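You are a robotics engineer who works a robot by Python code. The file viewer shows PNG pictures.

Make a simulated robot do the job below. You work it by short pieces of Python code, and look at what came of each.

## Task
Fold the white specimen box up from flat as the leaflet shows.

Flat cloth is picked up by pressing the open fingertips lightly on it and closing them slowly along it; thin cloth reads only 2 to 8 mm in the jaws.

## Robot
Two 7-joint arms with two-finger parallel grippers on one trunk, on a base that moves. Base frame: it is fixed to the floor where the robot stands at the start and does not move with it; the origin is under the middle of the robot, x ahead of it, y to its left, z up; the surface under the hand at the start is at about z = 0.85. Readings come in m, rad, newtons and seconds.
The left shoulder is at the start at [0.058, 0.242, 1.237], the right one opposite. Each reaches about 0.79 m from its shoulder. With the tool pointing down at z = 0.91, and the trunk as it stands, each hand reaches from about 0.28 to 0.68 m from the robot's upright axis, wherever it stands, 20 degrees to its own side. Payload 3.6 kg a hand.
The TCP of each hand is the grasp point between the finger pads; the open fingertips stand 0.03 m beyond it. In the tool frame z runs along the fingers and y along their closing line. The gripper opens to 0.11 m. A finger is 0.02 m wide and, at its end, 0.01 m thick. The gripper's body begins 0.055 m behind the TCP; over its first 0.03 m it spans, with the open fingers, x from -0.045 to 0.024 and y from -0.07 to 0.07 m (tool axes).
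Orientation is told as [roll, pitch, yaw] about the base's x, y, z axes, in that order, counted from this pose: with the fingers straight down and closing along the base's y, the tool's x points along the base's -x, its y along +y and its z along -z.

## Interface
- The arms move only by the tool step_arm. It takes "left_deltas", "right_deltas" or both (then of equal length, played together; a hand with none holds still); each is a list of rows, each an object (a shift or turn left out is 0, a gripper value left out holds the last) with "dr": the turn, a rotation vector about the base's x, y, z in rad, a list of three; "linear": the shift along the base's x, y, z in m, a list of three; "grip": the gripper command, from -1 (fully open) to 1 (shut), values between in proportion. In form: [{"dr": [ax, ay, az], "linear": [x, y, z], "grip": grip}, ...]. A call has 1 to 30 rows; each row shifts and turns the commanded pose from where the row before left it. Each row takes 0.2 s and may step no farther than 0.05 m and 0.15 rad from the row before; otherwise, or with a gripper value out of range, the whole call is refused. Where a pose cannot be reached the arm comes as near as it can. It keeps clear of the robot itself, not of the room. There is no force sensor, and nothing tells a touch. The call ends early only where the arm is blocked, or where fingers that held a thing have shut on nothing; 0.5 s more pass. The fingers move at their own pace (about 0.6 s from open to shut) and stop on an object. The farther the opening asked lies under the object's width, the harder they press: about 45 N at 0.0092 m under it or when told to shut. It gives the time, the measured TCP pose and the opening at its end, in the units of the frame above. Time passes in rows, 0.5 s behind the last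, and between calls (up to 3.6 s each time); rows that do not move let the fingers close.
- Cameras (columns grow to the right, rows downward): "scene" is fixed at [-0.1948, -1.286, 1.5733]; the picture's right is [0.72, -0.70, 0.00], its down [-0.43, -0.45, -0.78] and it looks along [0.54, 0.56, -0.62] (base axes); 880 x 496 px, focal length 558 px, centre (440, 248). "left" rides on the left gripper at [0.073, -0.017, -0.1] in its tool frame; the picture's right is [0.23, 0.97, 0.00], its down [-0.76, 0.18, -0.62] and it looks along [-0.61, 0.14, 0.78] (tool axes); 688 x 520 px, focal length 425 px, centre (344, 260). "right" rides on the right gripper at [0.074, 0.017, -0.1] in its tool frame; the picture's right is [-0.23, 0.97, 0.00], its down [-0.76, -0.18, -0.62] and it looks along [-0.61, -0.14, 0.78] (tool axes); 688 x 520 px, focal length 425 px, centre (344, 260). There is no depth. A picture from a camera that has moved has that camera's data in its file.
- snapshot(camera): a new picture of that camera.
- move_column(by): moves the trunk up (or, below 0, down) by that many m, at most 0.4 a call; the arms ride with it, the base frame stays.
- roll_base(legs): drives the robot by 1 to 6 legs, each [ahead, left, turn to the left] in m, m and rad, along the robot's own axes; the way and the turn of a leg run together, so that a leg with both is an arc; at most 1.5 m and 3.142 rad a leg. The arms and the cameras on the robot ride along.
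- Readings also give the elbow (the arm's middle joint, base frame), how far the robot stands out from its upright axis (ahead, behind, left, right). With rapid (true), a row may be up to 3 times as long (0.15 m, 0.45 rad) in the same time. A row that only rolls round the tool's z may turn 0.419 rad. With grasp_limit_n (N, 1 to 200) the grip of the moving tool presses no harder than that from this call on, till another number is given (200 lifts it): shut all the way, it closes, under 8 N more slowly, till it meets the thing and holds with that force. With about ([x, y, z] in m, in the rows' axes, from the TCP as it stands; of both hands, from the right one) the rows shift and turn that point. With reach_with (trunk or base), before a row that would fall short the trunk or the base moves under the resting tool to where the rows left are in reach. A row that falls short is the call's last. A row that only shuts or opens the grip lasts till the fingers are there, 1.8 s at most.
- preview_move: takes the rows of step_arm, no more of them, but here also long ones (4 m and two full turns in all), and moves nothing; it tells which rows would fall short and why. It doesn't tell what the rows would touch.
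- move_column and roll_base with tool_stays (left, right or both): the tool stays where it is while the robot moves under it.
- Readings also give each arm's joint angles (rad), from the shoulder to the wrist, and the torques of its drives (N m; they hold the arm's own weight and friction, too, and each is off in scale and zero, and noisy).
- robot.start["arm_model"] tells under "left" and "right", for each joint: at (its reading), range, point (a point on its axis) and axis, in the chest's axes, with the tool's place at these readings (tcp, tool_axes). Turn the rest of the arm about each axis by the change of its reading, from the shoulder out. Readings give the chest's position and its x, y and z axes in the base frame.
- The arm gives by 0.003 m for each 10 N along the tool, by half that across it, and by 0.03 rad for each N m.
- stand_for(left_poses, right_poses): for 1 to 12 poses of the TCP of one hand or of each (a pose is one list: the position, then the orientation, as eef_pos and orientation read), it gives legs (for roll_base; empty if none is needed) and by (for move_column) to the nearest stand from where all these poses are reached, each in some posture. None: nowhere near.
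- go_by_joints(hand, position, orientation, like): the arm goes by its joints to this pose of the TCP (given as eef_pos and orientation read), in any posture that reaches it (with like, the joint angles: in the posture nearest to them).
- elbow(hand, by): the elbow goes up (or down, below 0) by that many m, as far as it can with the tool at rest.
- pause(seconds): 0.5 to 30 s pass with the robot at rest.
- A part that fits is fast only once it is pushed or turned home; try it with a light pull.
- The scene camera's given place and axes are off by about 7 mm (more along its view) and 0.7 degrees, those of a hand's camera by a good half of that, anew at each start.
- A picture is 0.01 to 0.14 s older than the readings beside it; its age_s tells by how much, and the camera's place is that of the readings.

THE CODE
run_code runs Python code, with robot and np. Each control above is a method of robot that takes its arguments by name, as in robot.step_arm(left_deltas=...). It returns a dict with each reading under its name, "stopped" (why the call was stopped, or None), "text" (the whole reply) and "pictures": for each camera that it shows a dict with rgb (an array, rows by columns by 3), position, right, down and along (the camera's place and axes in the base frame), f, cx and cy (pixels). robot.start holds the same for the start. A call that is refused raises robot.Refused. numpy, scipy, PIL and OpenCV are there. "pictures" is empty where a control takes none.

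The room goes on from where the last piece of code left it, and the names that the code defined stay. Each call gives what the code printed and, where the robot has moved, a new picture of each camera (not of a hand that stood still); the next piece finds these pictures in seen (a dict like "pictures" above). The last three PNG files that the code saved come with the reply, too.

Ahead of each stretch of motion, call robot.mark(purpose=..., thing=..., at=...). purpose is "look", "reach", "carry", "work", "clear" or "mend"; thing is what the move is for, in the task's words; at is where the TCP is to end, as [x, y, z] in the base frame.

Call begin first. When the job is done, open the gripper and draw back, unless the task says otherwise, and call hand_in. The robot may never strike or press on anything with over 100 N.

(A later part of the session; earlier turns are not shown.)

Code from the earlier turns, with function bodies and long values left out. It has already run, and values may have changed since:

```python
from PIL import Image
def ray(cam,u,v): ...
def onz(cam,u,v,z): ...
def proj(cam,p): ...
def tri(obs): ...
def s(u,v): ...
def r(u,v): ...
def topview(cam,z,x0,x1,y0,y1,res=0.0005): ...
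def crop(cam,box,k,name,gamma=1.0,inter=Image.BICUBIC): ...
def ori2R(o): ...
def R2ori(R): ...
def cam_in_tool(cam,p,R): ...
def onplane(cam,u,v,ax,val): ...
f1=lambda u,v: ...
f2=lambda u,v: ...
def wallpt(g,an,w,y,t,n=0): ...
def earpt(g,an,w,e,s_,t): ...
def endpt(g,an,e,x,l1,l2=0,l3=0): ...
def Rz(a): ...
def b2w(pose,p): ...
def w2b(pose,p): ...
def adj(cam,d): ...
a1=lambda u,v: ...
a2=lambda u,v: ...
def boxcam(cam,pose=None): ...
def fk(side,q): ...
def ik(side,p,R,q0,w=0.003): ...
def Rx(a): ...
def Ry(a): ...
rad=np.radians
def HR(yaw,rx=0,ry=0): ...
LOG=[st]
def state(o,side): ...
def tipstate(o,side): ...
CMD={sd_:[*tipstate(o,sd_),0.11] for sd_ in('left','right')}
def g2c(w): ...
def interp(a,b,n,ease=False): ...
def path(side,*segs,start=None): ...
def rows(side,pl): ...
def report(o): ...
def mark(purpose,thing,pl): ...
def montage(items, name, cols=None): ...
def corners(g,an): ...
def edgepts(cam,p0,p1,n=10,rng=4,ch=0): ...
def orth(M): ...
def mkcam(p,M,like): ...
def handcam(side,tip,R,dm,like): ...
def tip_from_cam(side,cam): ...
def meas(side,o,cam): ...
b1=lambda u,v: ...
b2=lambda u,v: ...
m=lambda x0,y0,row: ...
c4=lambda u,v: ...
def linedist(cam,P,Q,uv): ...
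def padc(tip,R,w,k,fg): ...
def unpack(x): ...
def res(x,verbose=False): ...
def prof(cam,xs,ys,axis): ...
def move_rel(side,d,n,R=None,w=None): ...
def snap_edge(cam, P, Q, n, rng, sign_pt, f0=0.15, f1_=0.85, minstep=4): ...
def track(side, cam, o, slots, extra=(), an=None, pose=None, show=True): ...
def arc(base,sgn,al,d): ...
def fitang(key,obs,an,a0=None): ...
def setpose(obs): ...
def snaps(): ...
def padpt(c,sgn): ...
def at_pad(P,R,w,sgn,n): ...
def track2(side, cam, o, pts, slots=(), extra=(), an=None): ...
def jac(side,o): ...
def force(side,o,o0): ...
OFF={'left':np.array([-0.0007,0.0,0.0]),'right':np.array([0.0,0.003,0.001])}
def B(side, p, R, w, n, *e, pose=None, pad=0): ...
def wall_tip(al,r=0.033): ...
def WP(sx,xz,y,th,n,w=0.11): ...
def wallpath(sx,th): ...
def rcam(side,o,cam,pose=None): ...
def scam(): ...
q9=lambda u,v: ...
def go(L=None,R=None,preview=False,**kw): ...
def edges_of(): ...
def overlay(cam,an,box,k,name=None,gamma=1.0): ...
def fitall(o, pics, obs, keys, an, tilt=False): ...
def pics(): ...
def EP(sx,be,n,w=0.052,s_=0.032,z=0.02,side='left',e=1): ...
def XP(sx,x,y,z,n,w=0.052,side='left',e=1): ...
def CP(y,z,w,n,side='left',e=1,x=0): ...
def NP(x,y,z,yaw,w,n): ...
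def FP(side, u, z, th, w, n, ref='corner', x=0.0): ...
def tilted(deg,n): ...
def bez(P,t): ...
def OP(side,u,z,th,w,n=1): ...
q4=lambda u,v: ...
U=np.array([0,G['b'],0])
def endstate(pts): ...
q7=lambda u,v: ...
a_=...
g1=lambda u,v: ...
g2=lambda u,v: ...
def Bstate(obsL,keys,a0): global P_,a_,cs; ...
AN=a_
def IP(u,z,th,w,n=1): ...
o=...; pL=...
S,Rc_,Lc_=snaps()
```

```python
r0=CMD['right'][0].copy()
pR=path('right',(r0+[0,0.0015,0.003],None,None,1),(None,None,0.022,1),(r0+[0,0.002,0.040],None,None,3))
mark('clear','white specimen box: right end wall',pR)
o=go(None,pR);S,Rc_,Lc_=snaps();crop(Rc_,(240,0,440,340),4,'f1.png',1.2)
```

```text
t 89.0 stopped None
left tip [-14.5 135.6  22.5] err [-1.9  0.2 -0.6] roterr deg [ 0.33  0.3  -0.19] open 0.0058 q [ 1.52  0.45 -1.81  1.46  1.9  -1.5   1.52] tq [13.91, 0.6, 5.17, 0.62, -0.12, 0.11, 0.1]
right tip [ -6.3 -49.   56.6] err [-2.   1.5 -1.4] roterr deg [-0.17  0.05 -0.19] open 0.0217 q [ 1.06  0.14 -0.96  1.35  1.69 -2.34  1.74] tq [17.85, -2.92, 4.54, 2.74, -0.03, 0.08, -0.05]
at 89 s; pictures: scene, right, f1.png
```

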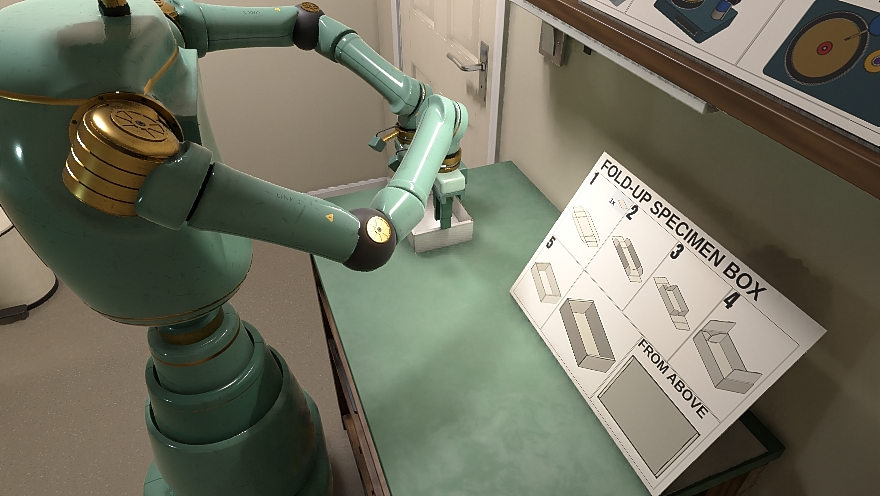

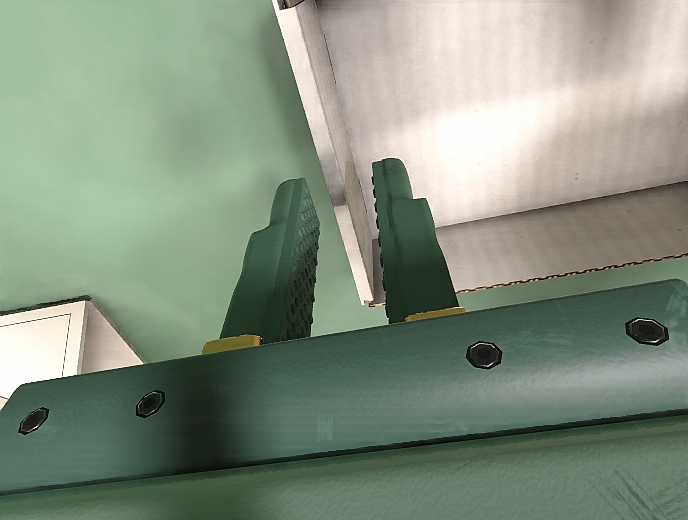

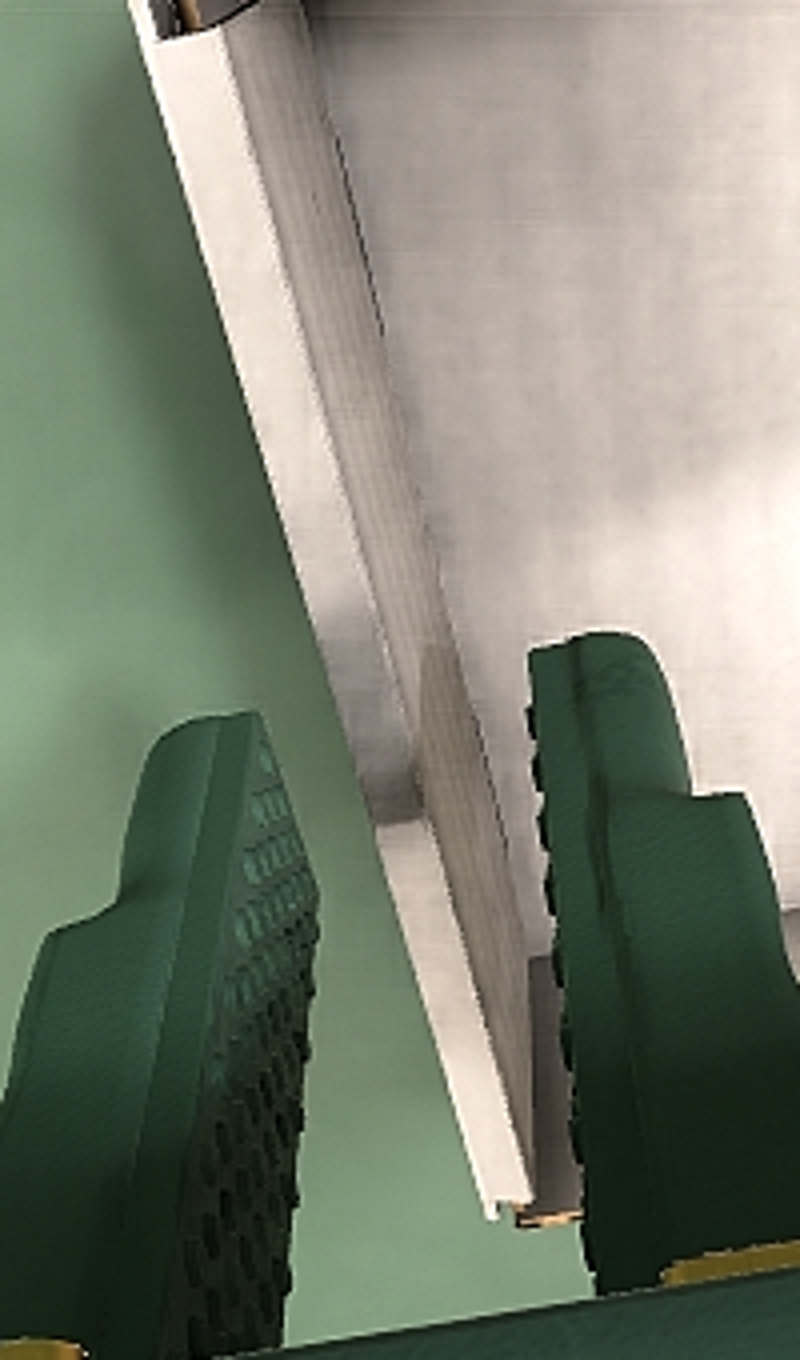

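```python
h4=lambda u,v:(240+u/4,v/4);h7=lambda u,v:(270+u/7,v/7)
a0=dict(AN,oB=rad(90),bB=rad(90),iB=rad(90),eFB=rad(90))
obsL=[('s10NB',h7(596,478)),('s00NB',h7(482,970)),('wcNB',h7(875,280)),(('rootFA','rootFB'),[(3,239),(270,285)])]
a_,P_,cs=fitall(o,pics(),{'left':obsL,'right':[('wcFA',h4(522,1222)),(('wcFA','wcFB'),[(460,292),(685,255)]),(('rootFA','rootFB'),[(440,227),(685,181)]),('ocFA',h4(492,1218)),('b0NA',h4(158,42)),('b0FA',h4(497,1198)),(('e0NA','e1NA'),[h4(190,20)])]},['wN','wF','oA'],a0)
for n,uv,ax,val in[('line',h4(335,140),2,0),('line',h4(384,335),2,0),('foot',h4(432,550),2,0),('foot',h4(322,80),2,0),('line far',h4(483,745),2,0),('line far',h4(508,850),2,0),('b1',h4(228,28),0,-0.0593),('b0',h4(158,42),0,-0.0593),('b1F',h4(530,1200),0,0.0593)]:
    print(n,((onplane(cs['right'],*uv,ax,val)+U)*1000).round(1))
print(cs['right']['position']+U)
crop(Rc_,(300,10,360,110),12,'f1.png',1.3);crop(Rc_,(345,170,400,315),9,'f2.png',1.3)
```

```text
fit {'wN': 85.5, 'wF': 85.9, 'oA': 89.5} pose [-9.1 42.1  0.9] [2.16 0.03 0.  ] res [-1.  -0.1 -1.  -0.4  1.4  0.4 -0.8  0.6 -0.1  0.6  0.4  0.2  0.2  0.   1.2  0.2 -0.2 -0.4 -0.9  0.9 -0. ]
tips in box {'left': array([-1.1, 94.1, 21.5]), 'right': array([ -0.7, -90.8,  56.7])}
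line [-41.8   5.9   0. ]
line [-22.6   6.2   0. ]
foot [1.8 5.8 0. ]
foot [-47.2   6.1   0. ]
line far [27.8  6.3 -0. ]
line far [43.5  6.3  0. ]
b1 [-59.3   5.2  51.8]
b0 [-59.3  -0.3  49. ]
b1F [59.3  3.8 48.6]
[-0.0746  0.023   0.1879]
at 89 s; pictures: f1.png, f2.png
```

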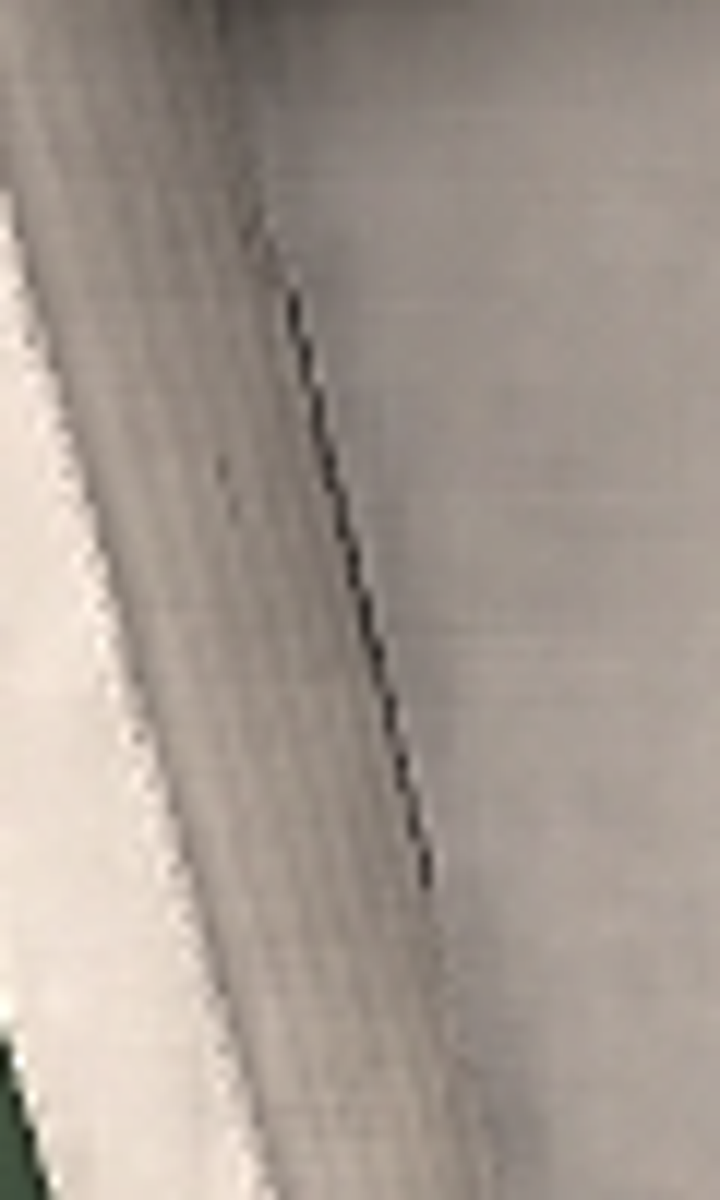

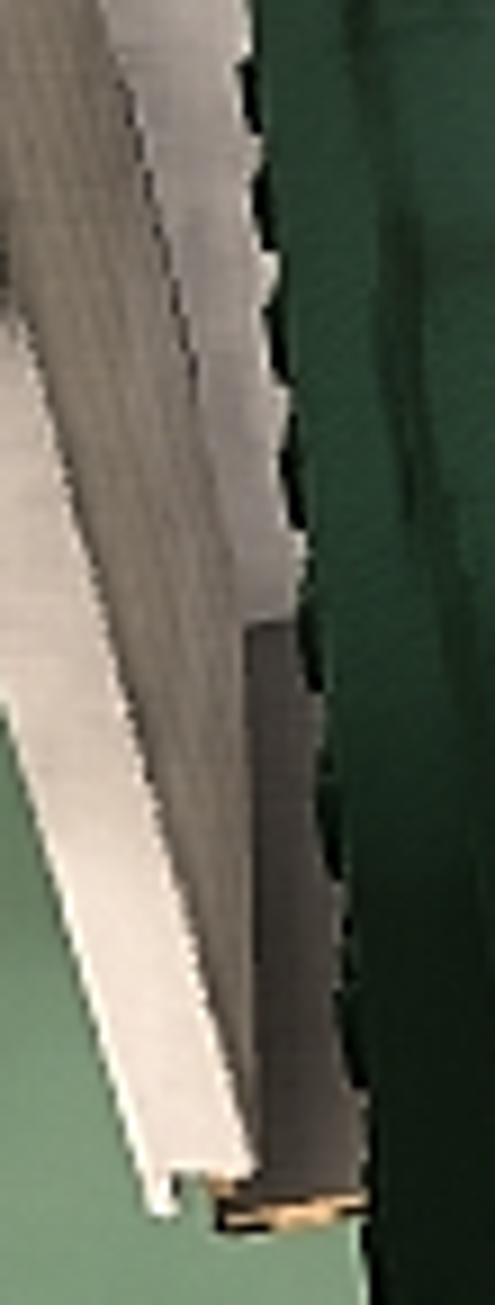

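```python
POSE=P_.copy();POSE[2]=0.0011;AN=a_
r0=CMD['right'][0].copy();d=Rz(POSE[3])@np.array([0,-0.0135,0]);ofree=o
pR=path('right',(r0+d+[0,0,-0.002],None,None,2),(r0+d+[0,0,-0.0145],None,None,4))
mark('work','white specimen box: top of the right inner wall',pR)
o=go(None,pR);S,Rc_,Lc_=snaps();print(force('right',o,ofree));crop(Rc_,(280,0,440,340),4,'f1.png',1.2)
```

```text
t 90.4 stopped None
left tip [-14.9 135.7  22.5] err [-2.4  0.3 -0.6] roterr deg [0.39 0.25 0.1 ] open 0.0058 q [ 1.52  0.45 -1.81  1.46  1.9  -1.5   1.52] tq [13.65, -0.09, 5.23, 1.1, 0.26, -0.05, 0.03]
right tip [ -5.4 -60.6  49.1] err [-1.7  3.4  5.6] roterr deg [0.28 0.18 0.16] open 0.0215 q [ 1.04  0.17 -0.94  1.35  1.67 -2.31  1.68] tq [9.98, 0.25, 1.57, -0.02, -0.95, -0.08, 0.02]
[-4.3  0.3 17.6]
at 90 s; pictures: scene, right, f1.png
```

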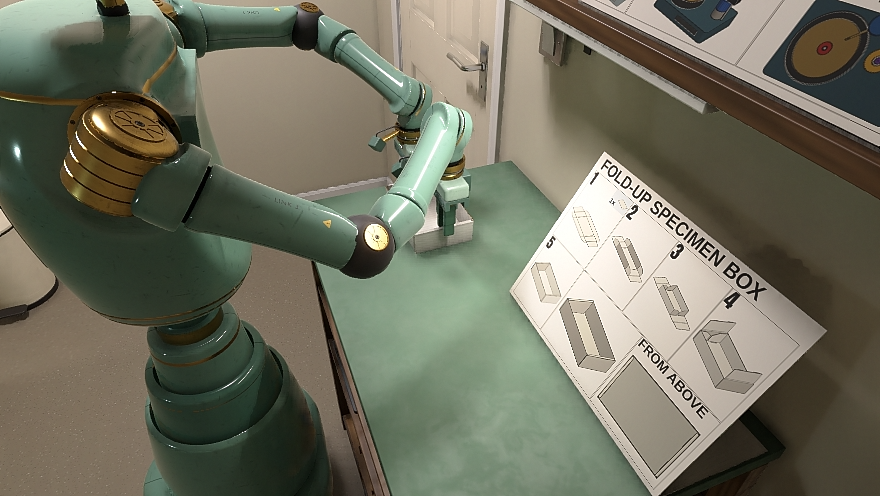

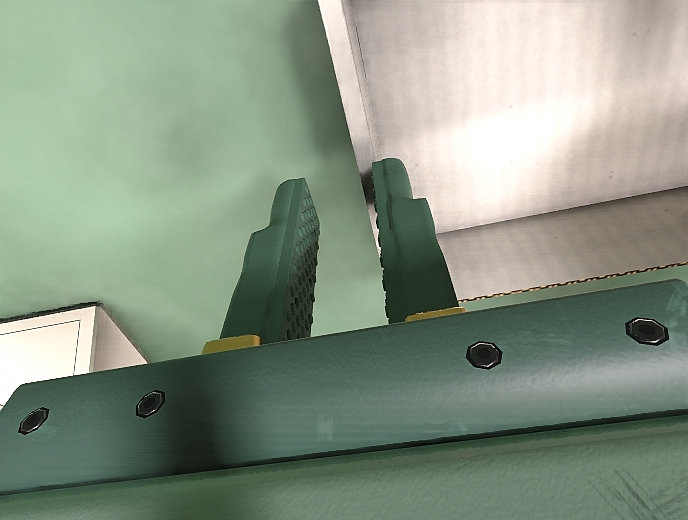

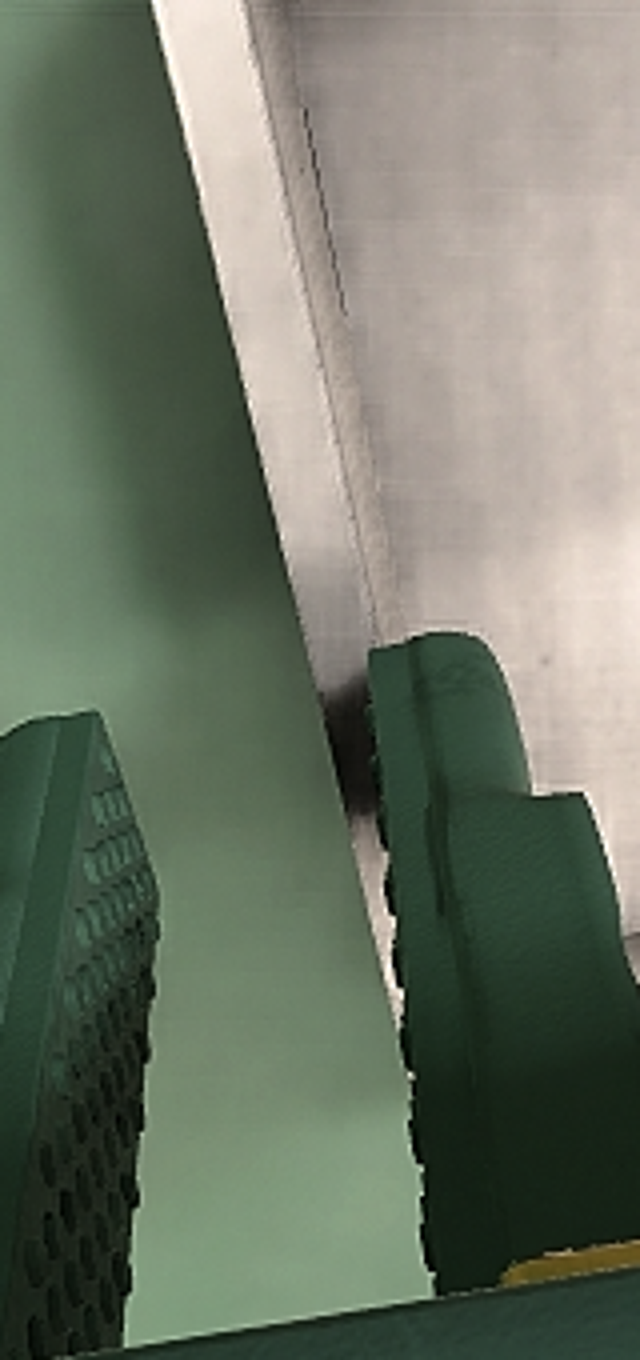

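```python
Lb=Lc_;ob=o
l0=CMD['left'][0].copy();CMD['left'][2]=0.001
pL=path('left',(None,None,0.0,1),(l0+[0,0,-0.011],None,None,5))
mark('work','white specimen box: left inner wall',pL)
o=go(pL,grasp_limit_n=10);S,Rc_,Lc_=snaps();print(force('left',o,ob))
im=Image.new('RGB',(1600,1400))
for i,c in enumerate((Lb,Lc_)): im.paste(crop(c,(330,15,410,155),10,'tmp.jpg',0.6),(800*i,0))
im.save('f1.png')
```

```text
t 91.9 stopped None
left tip [-13.2 135.7  16.8] err [-0.7  0.3  4.7] roterr deg [ 0.41 -0.1   0.16] open 0.0064 q [ 1.51  0.44 -1.81  1.44  1.88 -1.49  1.52] tq [8.74, -0.45, 2.68, 0.42, -0.14, 0.81, 0.13]
right tip [ -5.4 -60.6  49.2] err [-1.6  3.4  5.7] roterr deg [ 0.41 -0.04  0.1 ] open 0.0215 q [ 1.04  0.17 -0.94  1.35  1.66 -2.3   1.68] tq [10.34, 0.33, 0.94, 0.65, -0.4, -0.1, 0.01]
[-4.5  3.5 14.6]
at 92 s; pictures: scene, left, f1.png
```

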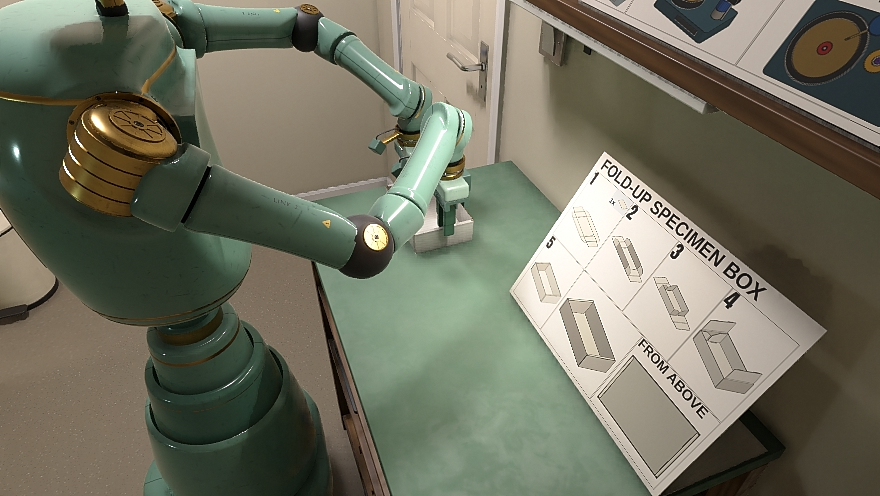

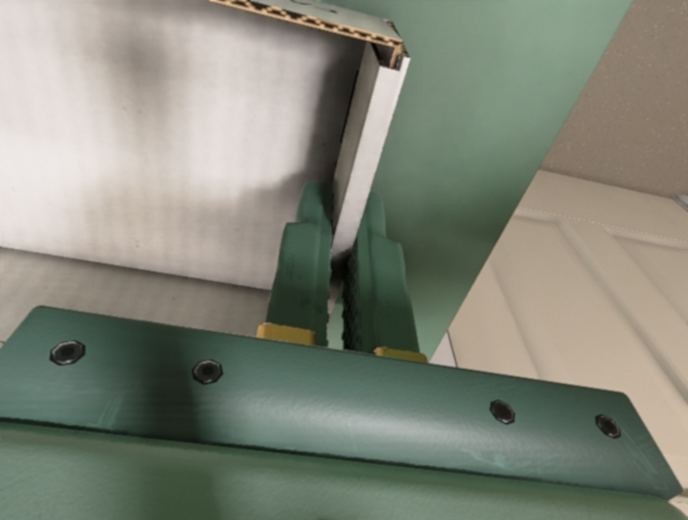

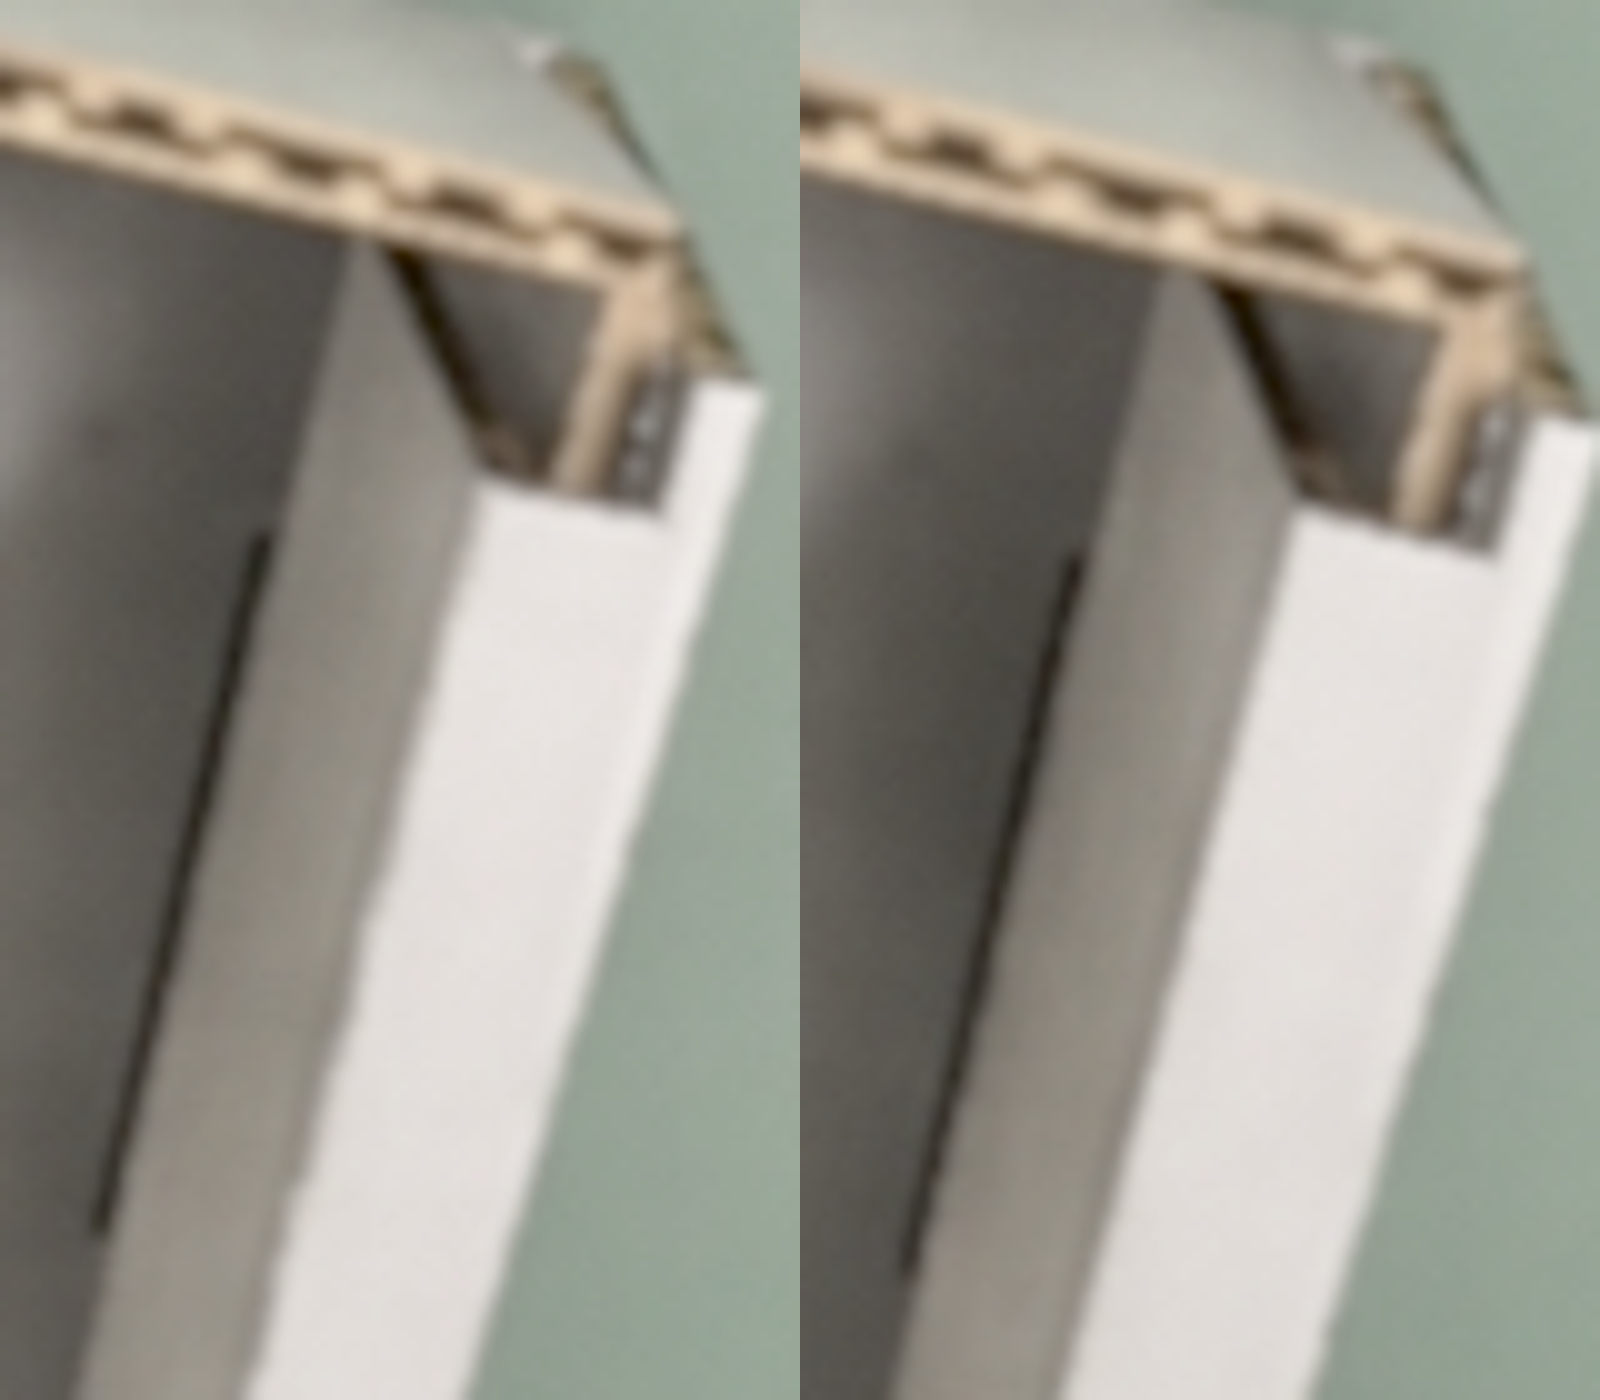

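```python
OFF['right']=np.array([-0.0015,0.0018,-0.001])
pR=path('right',FP('right',-7,55,0,0.022,1,'mid'),FP('right',2,52,0,0.022,1,'mid'),FP('right',2.4,38,0,0.02,1,'mid'),FP('right',2.4,22,0,0.014,1,'mid'),FP('right',2.4,22,0,0.0,1,'mid'))
mark('work','white specimen box: right inner wall',pR)
o=go(None,pR,grasp_limit_n=20);S,Rb,Lc_=snaps();ob=o
r0=CMD['right'][0].copy();CMD['right'][2]=0.001
pR=path('right',(None,None,0.0,1),(r0+[0,0,-0.014],None,None,5))
o=go(None,pR,grasp_limit_n=12);S,Rc_,Lc_=snaps();print(force('right',o,ob))
im=Image.new('RGB',(1800,1300))
for i,c in enumerate((Rb,Rc_)): im.paste(crop(c,(255,0,345,130),10,'tmp.jpg',1.3),(900*i,0))
im.save('f1.png')
```

```text
t 93.9 stopped None
left tip [-14.1 137.2  15.4] err [-1.6  1.7  3.3] roterr deg [ 0.4  -0.04  0.16] open 0.0066 q [ 1.5   0.44 -1.81  1.44  1.88 -1.49  1.52] tq [9.64, -0.41, 3.13, 1.0, -0.06, 0.92, 0.12]
right tip [ -5.  -49.3  22.2] err [-0.9  3.7 -1.9] roterr deg [-0.23 -0.07  0.1 ] open 0.0054 q [ 0.99  0.12 -0.93  1.28  1.54 -2.23  1.6 ] tq [17.42, -4.52, 4.21, 4.05, 0.38, 0.95, -0.01]
t 95.3 stopped None
left tip [-14.2 137.1  15.3] err [-1.7  1.7  3.2] roterr deg [ 0.35 -0.1   0.16] open 0.0066 q [ 1.5   0.44 -1.81  1.43  1.88 -1.48  1.51] tq [8.58, -1.27, 2.86, 2.09, 0.93, 0.5, 0.04]
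right tip [ -4.9 -49.1  22. ] err [-0.9  3.9 11.9] roterr deg [-0.39 -0.25  0.27] open 0.0058 q [ 1.    0.11 -0.93  1.27  1.53 -2.23  1.59] tq [3.32, -2.07, -0.77, -1.14, -0.02, 1.68, -0.07]
[-5.5 -3.9 31.8]
at 95 s; pictures: scene, right, f1.png
```

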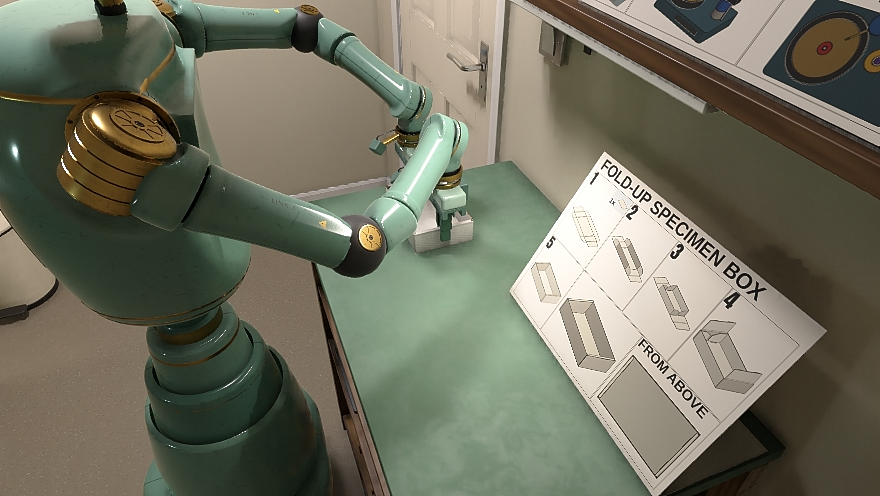

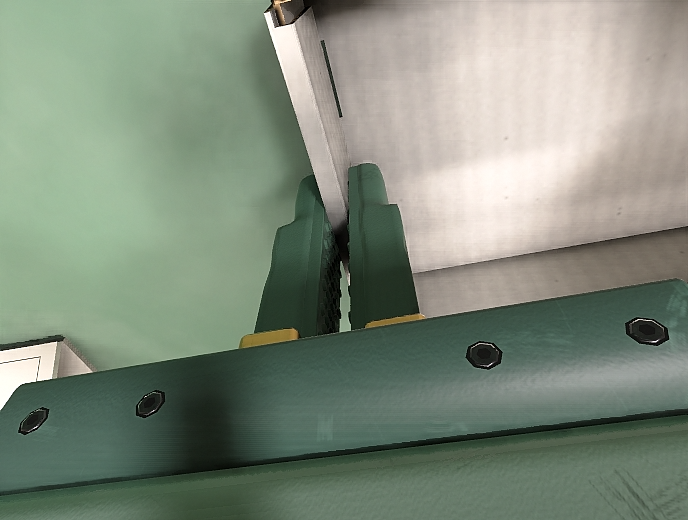

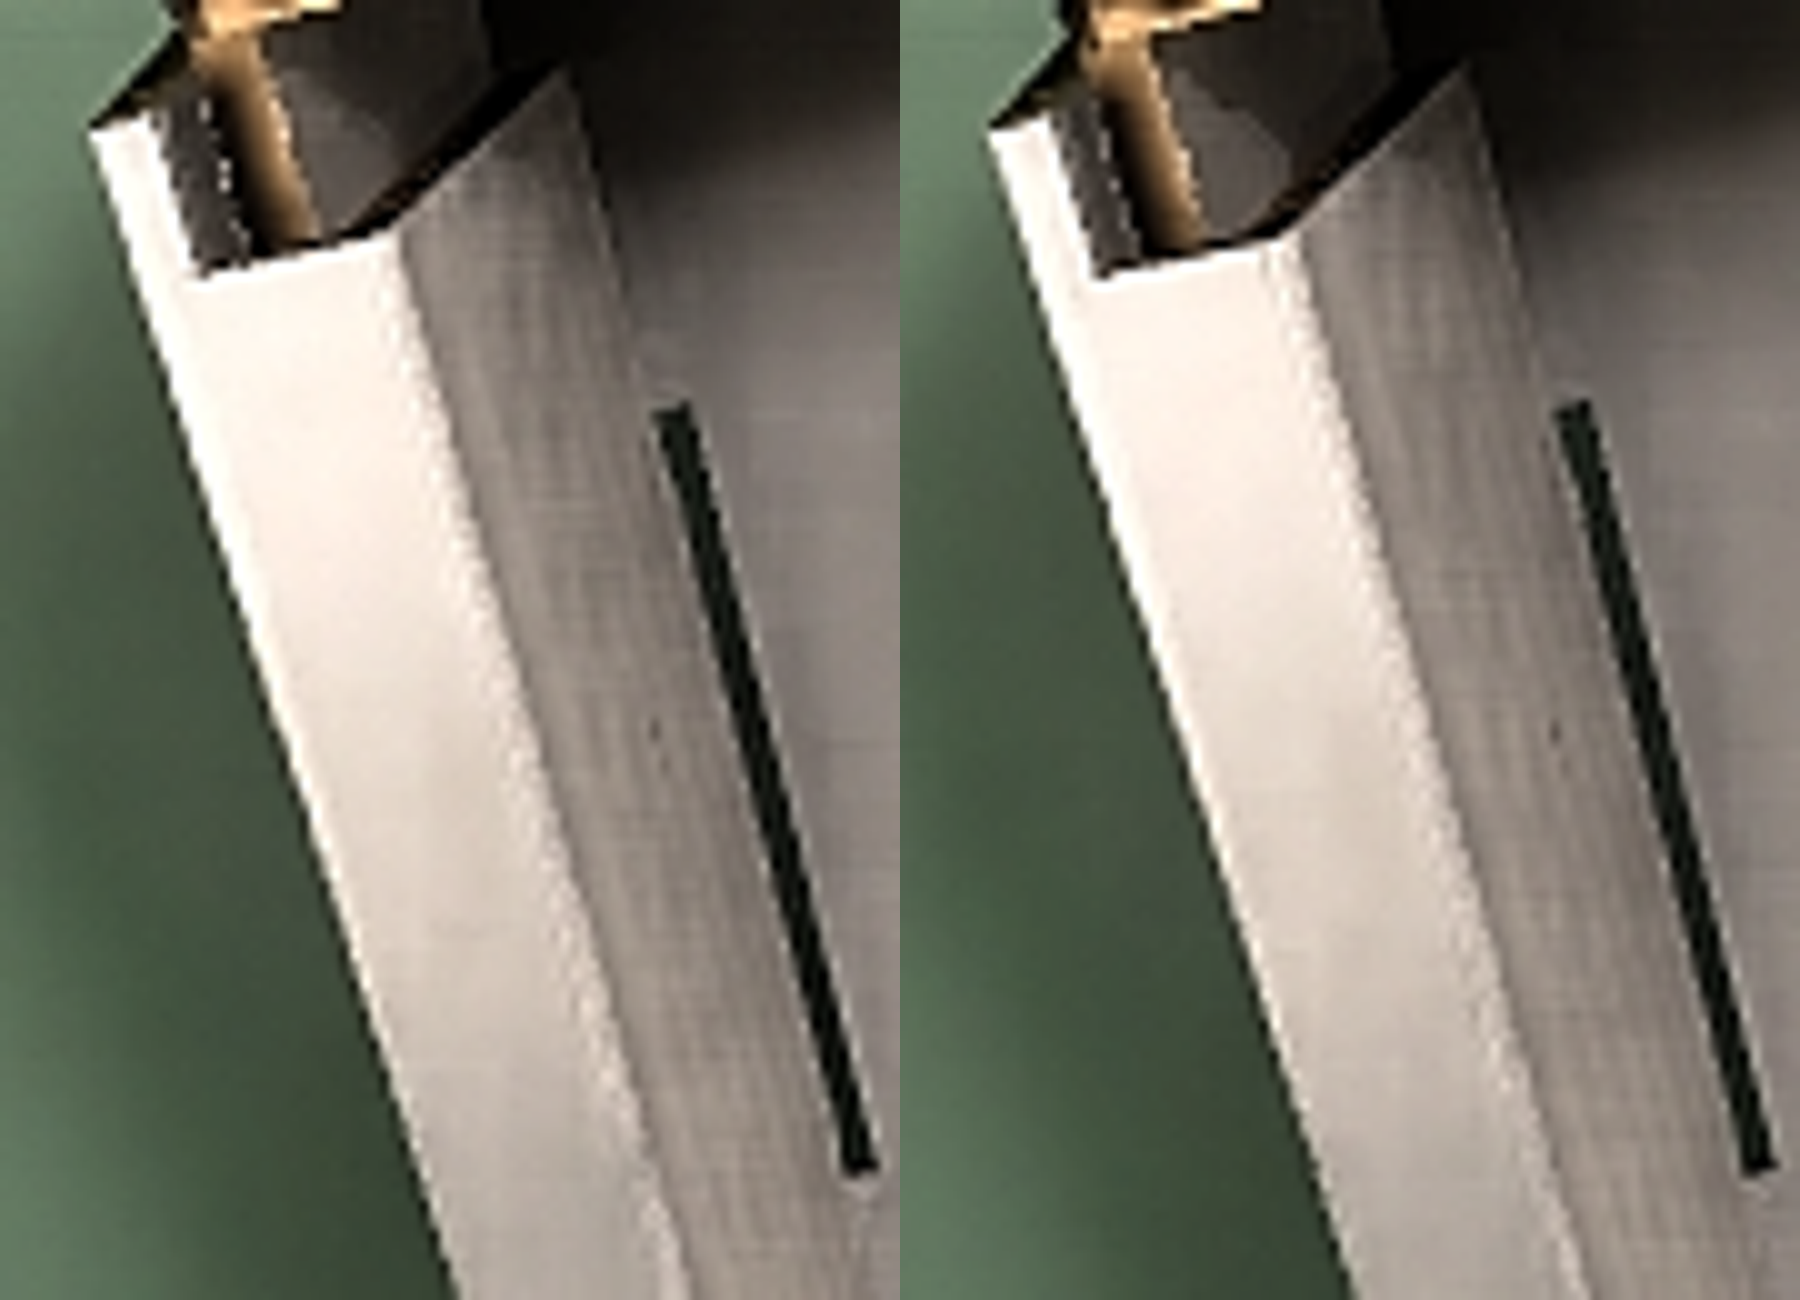

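```python
CMD['right'][2]=0.001
pR=path('right',(None,None,0.0,1),(None,None,None,2))
o=go(None,pR,grasp_limit_n=7);S,Rc_,Lc_=snaps();print(force('right',o,ob));print(o['text'])
im=Image.new('RGB',(1800,1300))
for i,c in enumerate((Rb,Rc_)): im.paste(crop(c,(255,0,345,130),10,'tmp.jpg',1.3),(900*i,0))
im.save('f1.png')
```

```text
t 96.0 stopped None
left tip [-14.2 137.3  15.3] err [-1.7  1.9  3.2] roterr deg [ 0.58 -0.15  0.1 ] open 0.0066 q [ 1.5   0.44 -1.81  1.43  1.88 -1.48  1.51] tq [9.2, -0.69, 2.73, 2.41, 0.98, 0.48, 0.09]
right tip [ -4.9 -49.1  21.9] err [-0.8  3.9 11.8] roterr deg [-0.28 -0.3   0.04] open 0.0058 q [ 0.99  0.11 -0.93  1.27  1.53 -2.22  1.59] tq [3.41, -1.22, -0.65, -0.82, 0.17, 1.81, 0.12]
[-4.7 -3.9 30.9]
t: 96.0
left_eef_pos: [0.5013, -0.466, 0.8949]
left_orientation: [0.01, -0.003, -0.394]
left_opening: 0.0066
left_joint angles: [1.501, 0.438, -1.806, 1.433, 1.876, -1.485, 1.51]
left_joint torques: [9.2, -0.69, 2.73, 2.41, 0.98, 0.48, 0.09]
left_elbow: [0.4496, -0.2023, 1.179]
right_eef_pos: [0.4307, -0.6383, 0.9015]
right_orientation: [-0.005, -0.005, -0.4]
right_opening: 0.0058
right_joint angles: [0.993, 0.113, -0.932, 1.271, 1.532, -2.224, 1.592]
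right_joint torques: [3.41, -1.22, -0.65, -0.82, 0.17, 1.81, 0.12]
right_elbow: [0.1619, -0.7299, 1.0557]
right joints allow a turn about the tool's z of: [1.396, -4.538]
trunk travel left (down, up): [-0.352, 0.411]
robot x, y, heading: [-0.0146, -0.3685, -0.438]
stands out: [0.568, 0.307, 0.421, 0.33]
chest position: [0.0165, -0.385, 1.2381]
chest axes: [[0.901, -0.4216, -0.1019], [0.4238, 0.9057, 0.0003], [0.0922, -0.0435, 0.9948]]
at 96 s; pictures: scene, f1.png
```

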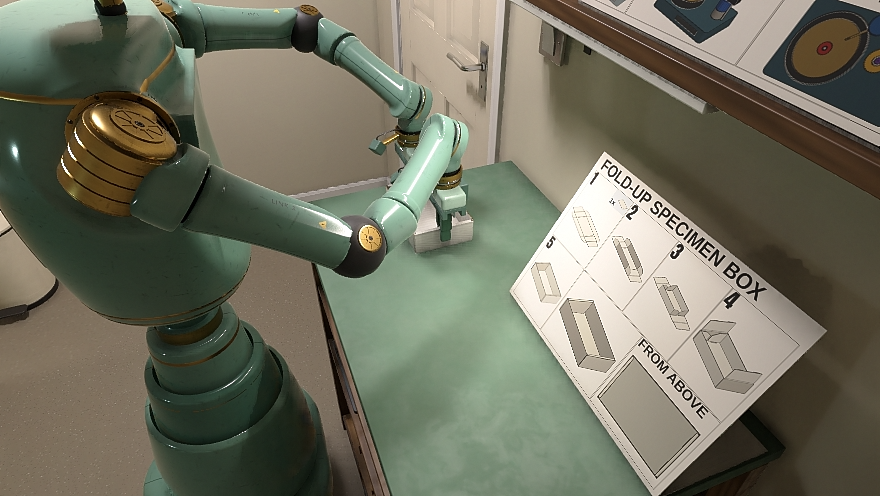

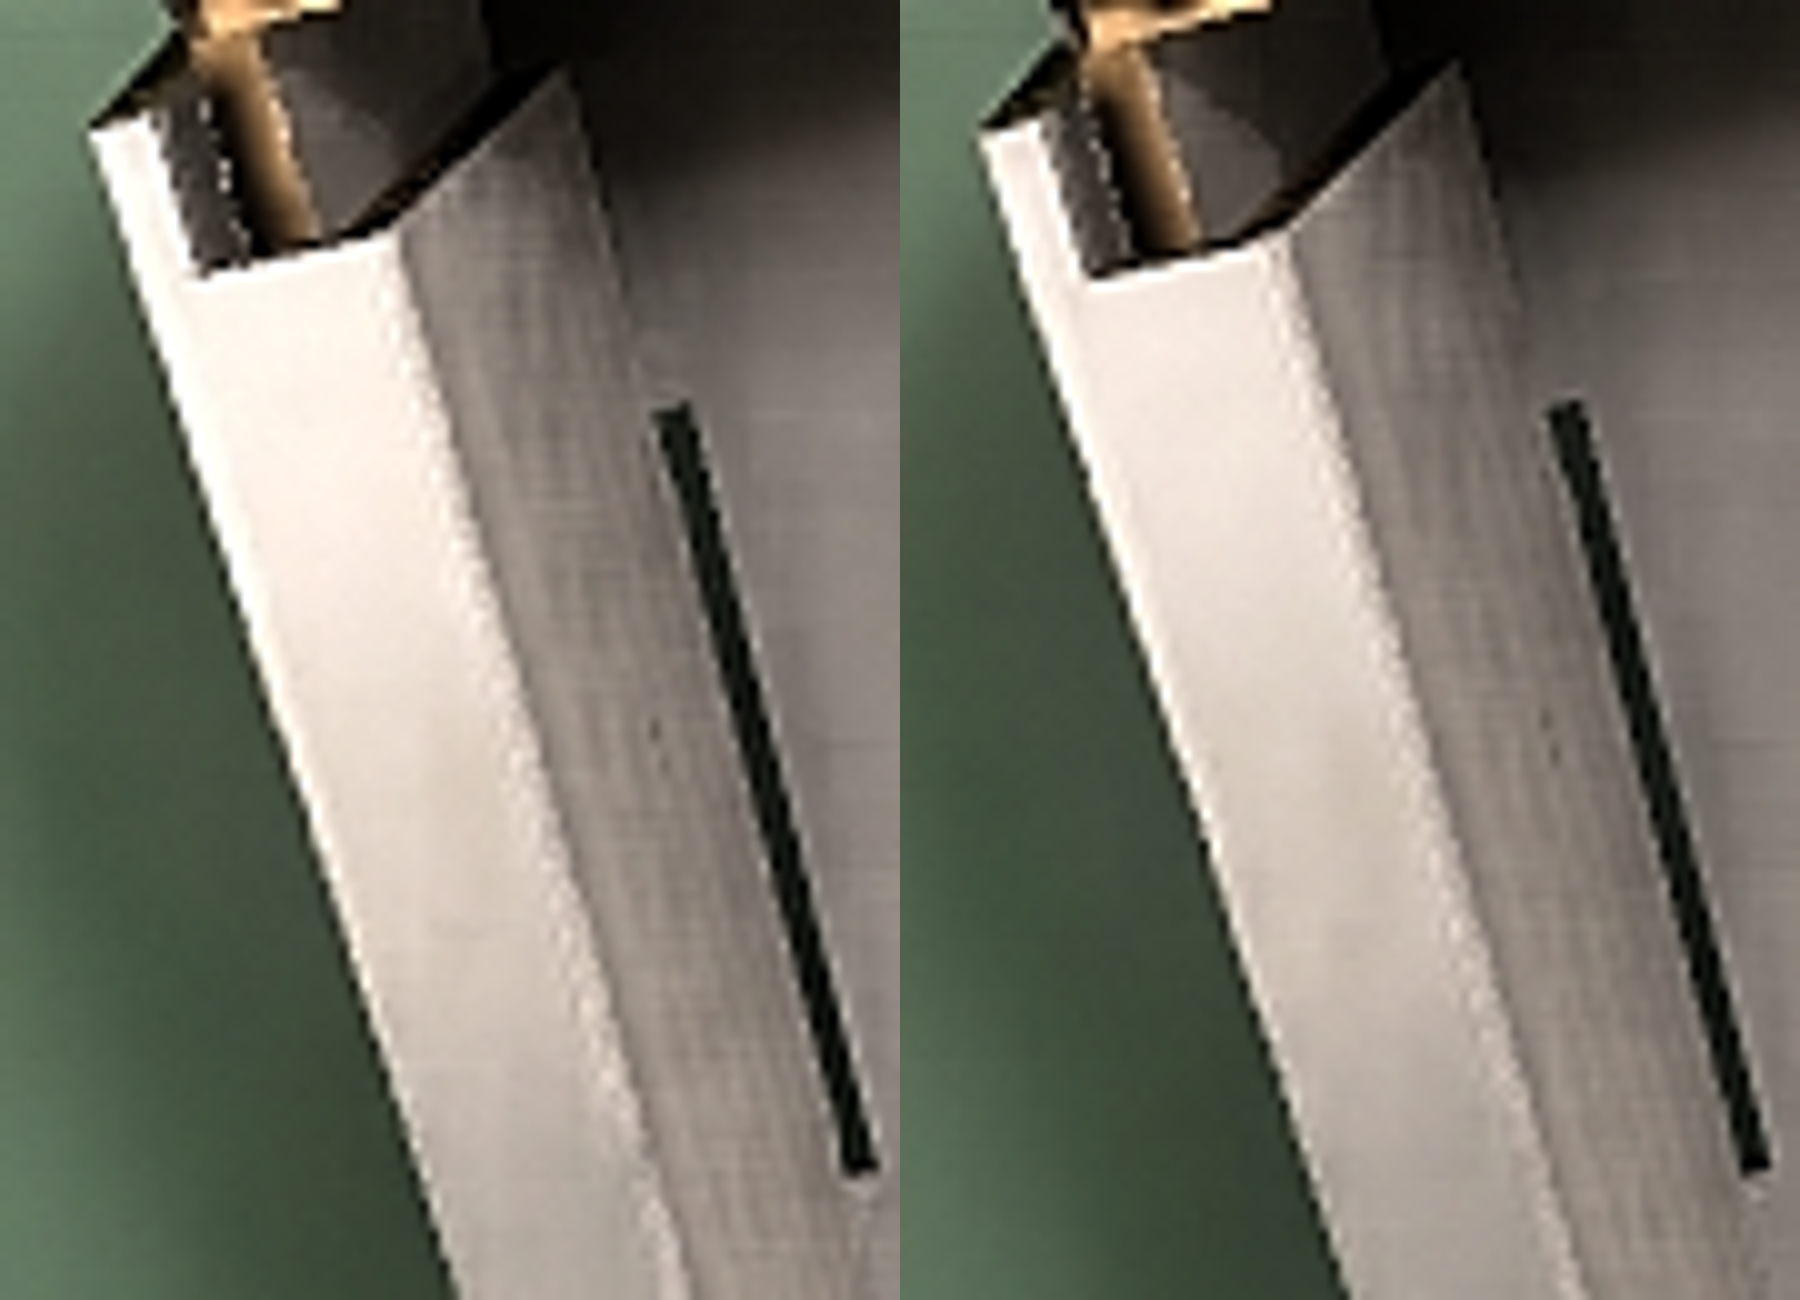

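```python
r0=CMD['right'][0].copy()
pR=path('right',(r0+[0,0,0.002],None,None,1),(None,None,0.0046,1),(None,None,None,1))
o=go(None,pR,grasp_limit_n=12);S,Rc_,Lc_=snaps();print(force('right',o,ob))
im=Image.new('RGB',(1800,1300))
for i,c in enumerate((Rb,Rc_)): im.paste(crop(c,(255,0,345,130),10,'tmp.jpg',1.3),(900*i,0))
im.save('f1.png')
```

```text
t 96.7 stopped None
left tip [-14.2 137.2  15.3] err [-1.7  1.8  3.2] roterr deg [ 0.47 -0.15  0.1 ] open 0.0066 q [ 1.5   0.44 -1.81  1.44  1.88 -1.48  1.51] tq [9.45, -0.07, 2.7, 1.94, 0.59, 0.51, 0.1]
right tip [ -4.8 -49.4  22. ] err [-0.7  3.6  9.9] roterr deg [-0.04 -0.35  0.16] open 0.0058 q [ 0.99  0.12 -0.93  1.28  1.54 -2.22  1.59] tq [6.41, -0.64, 0.32, 0.15, -0.09, 0.9, -0.13]
[-1.7  0.5 22.3]
at 97 s; pictures: scene, f1.png
```

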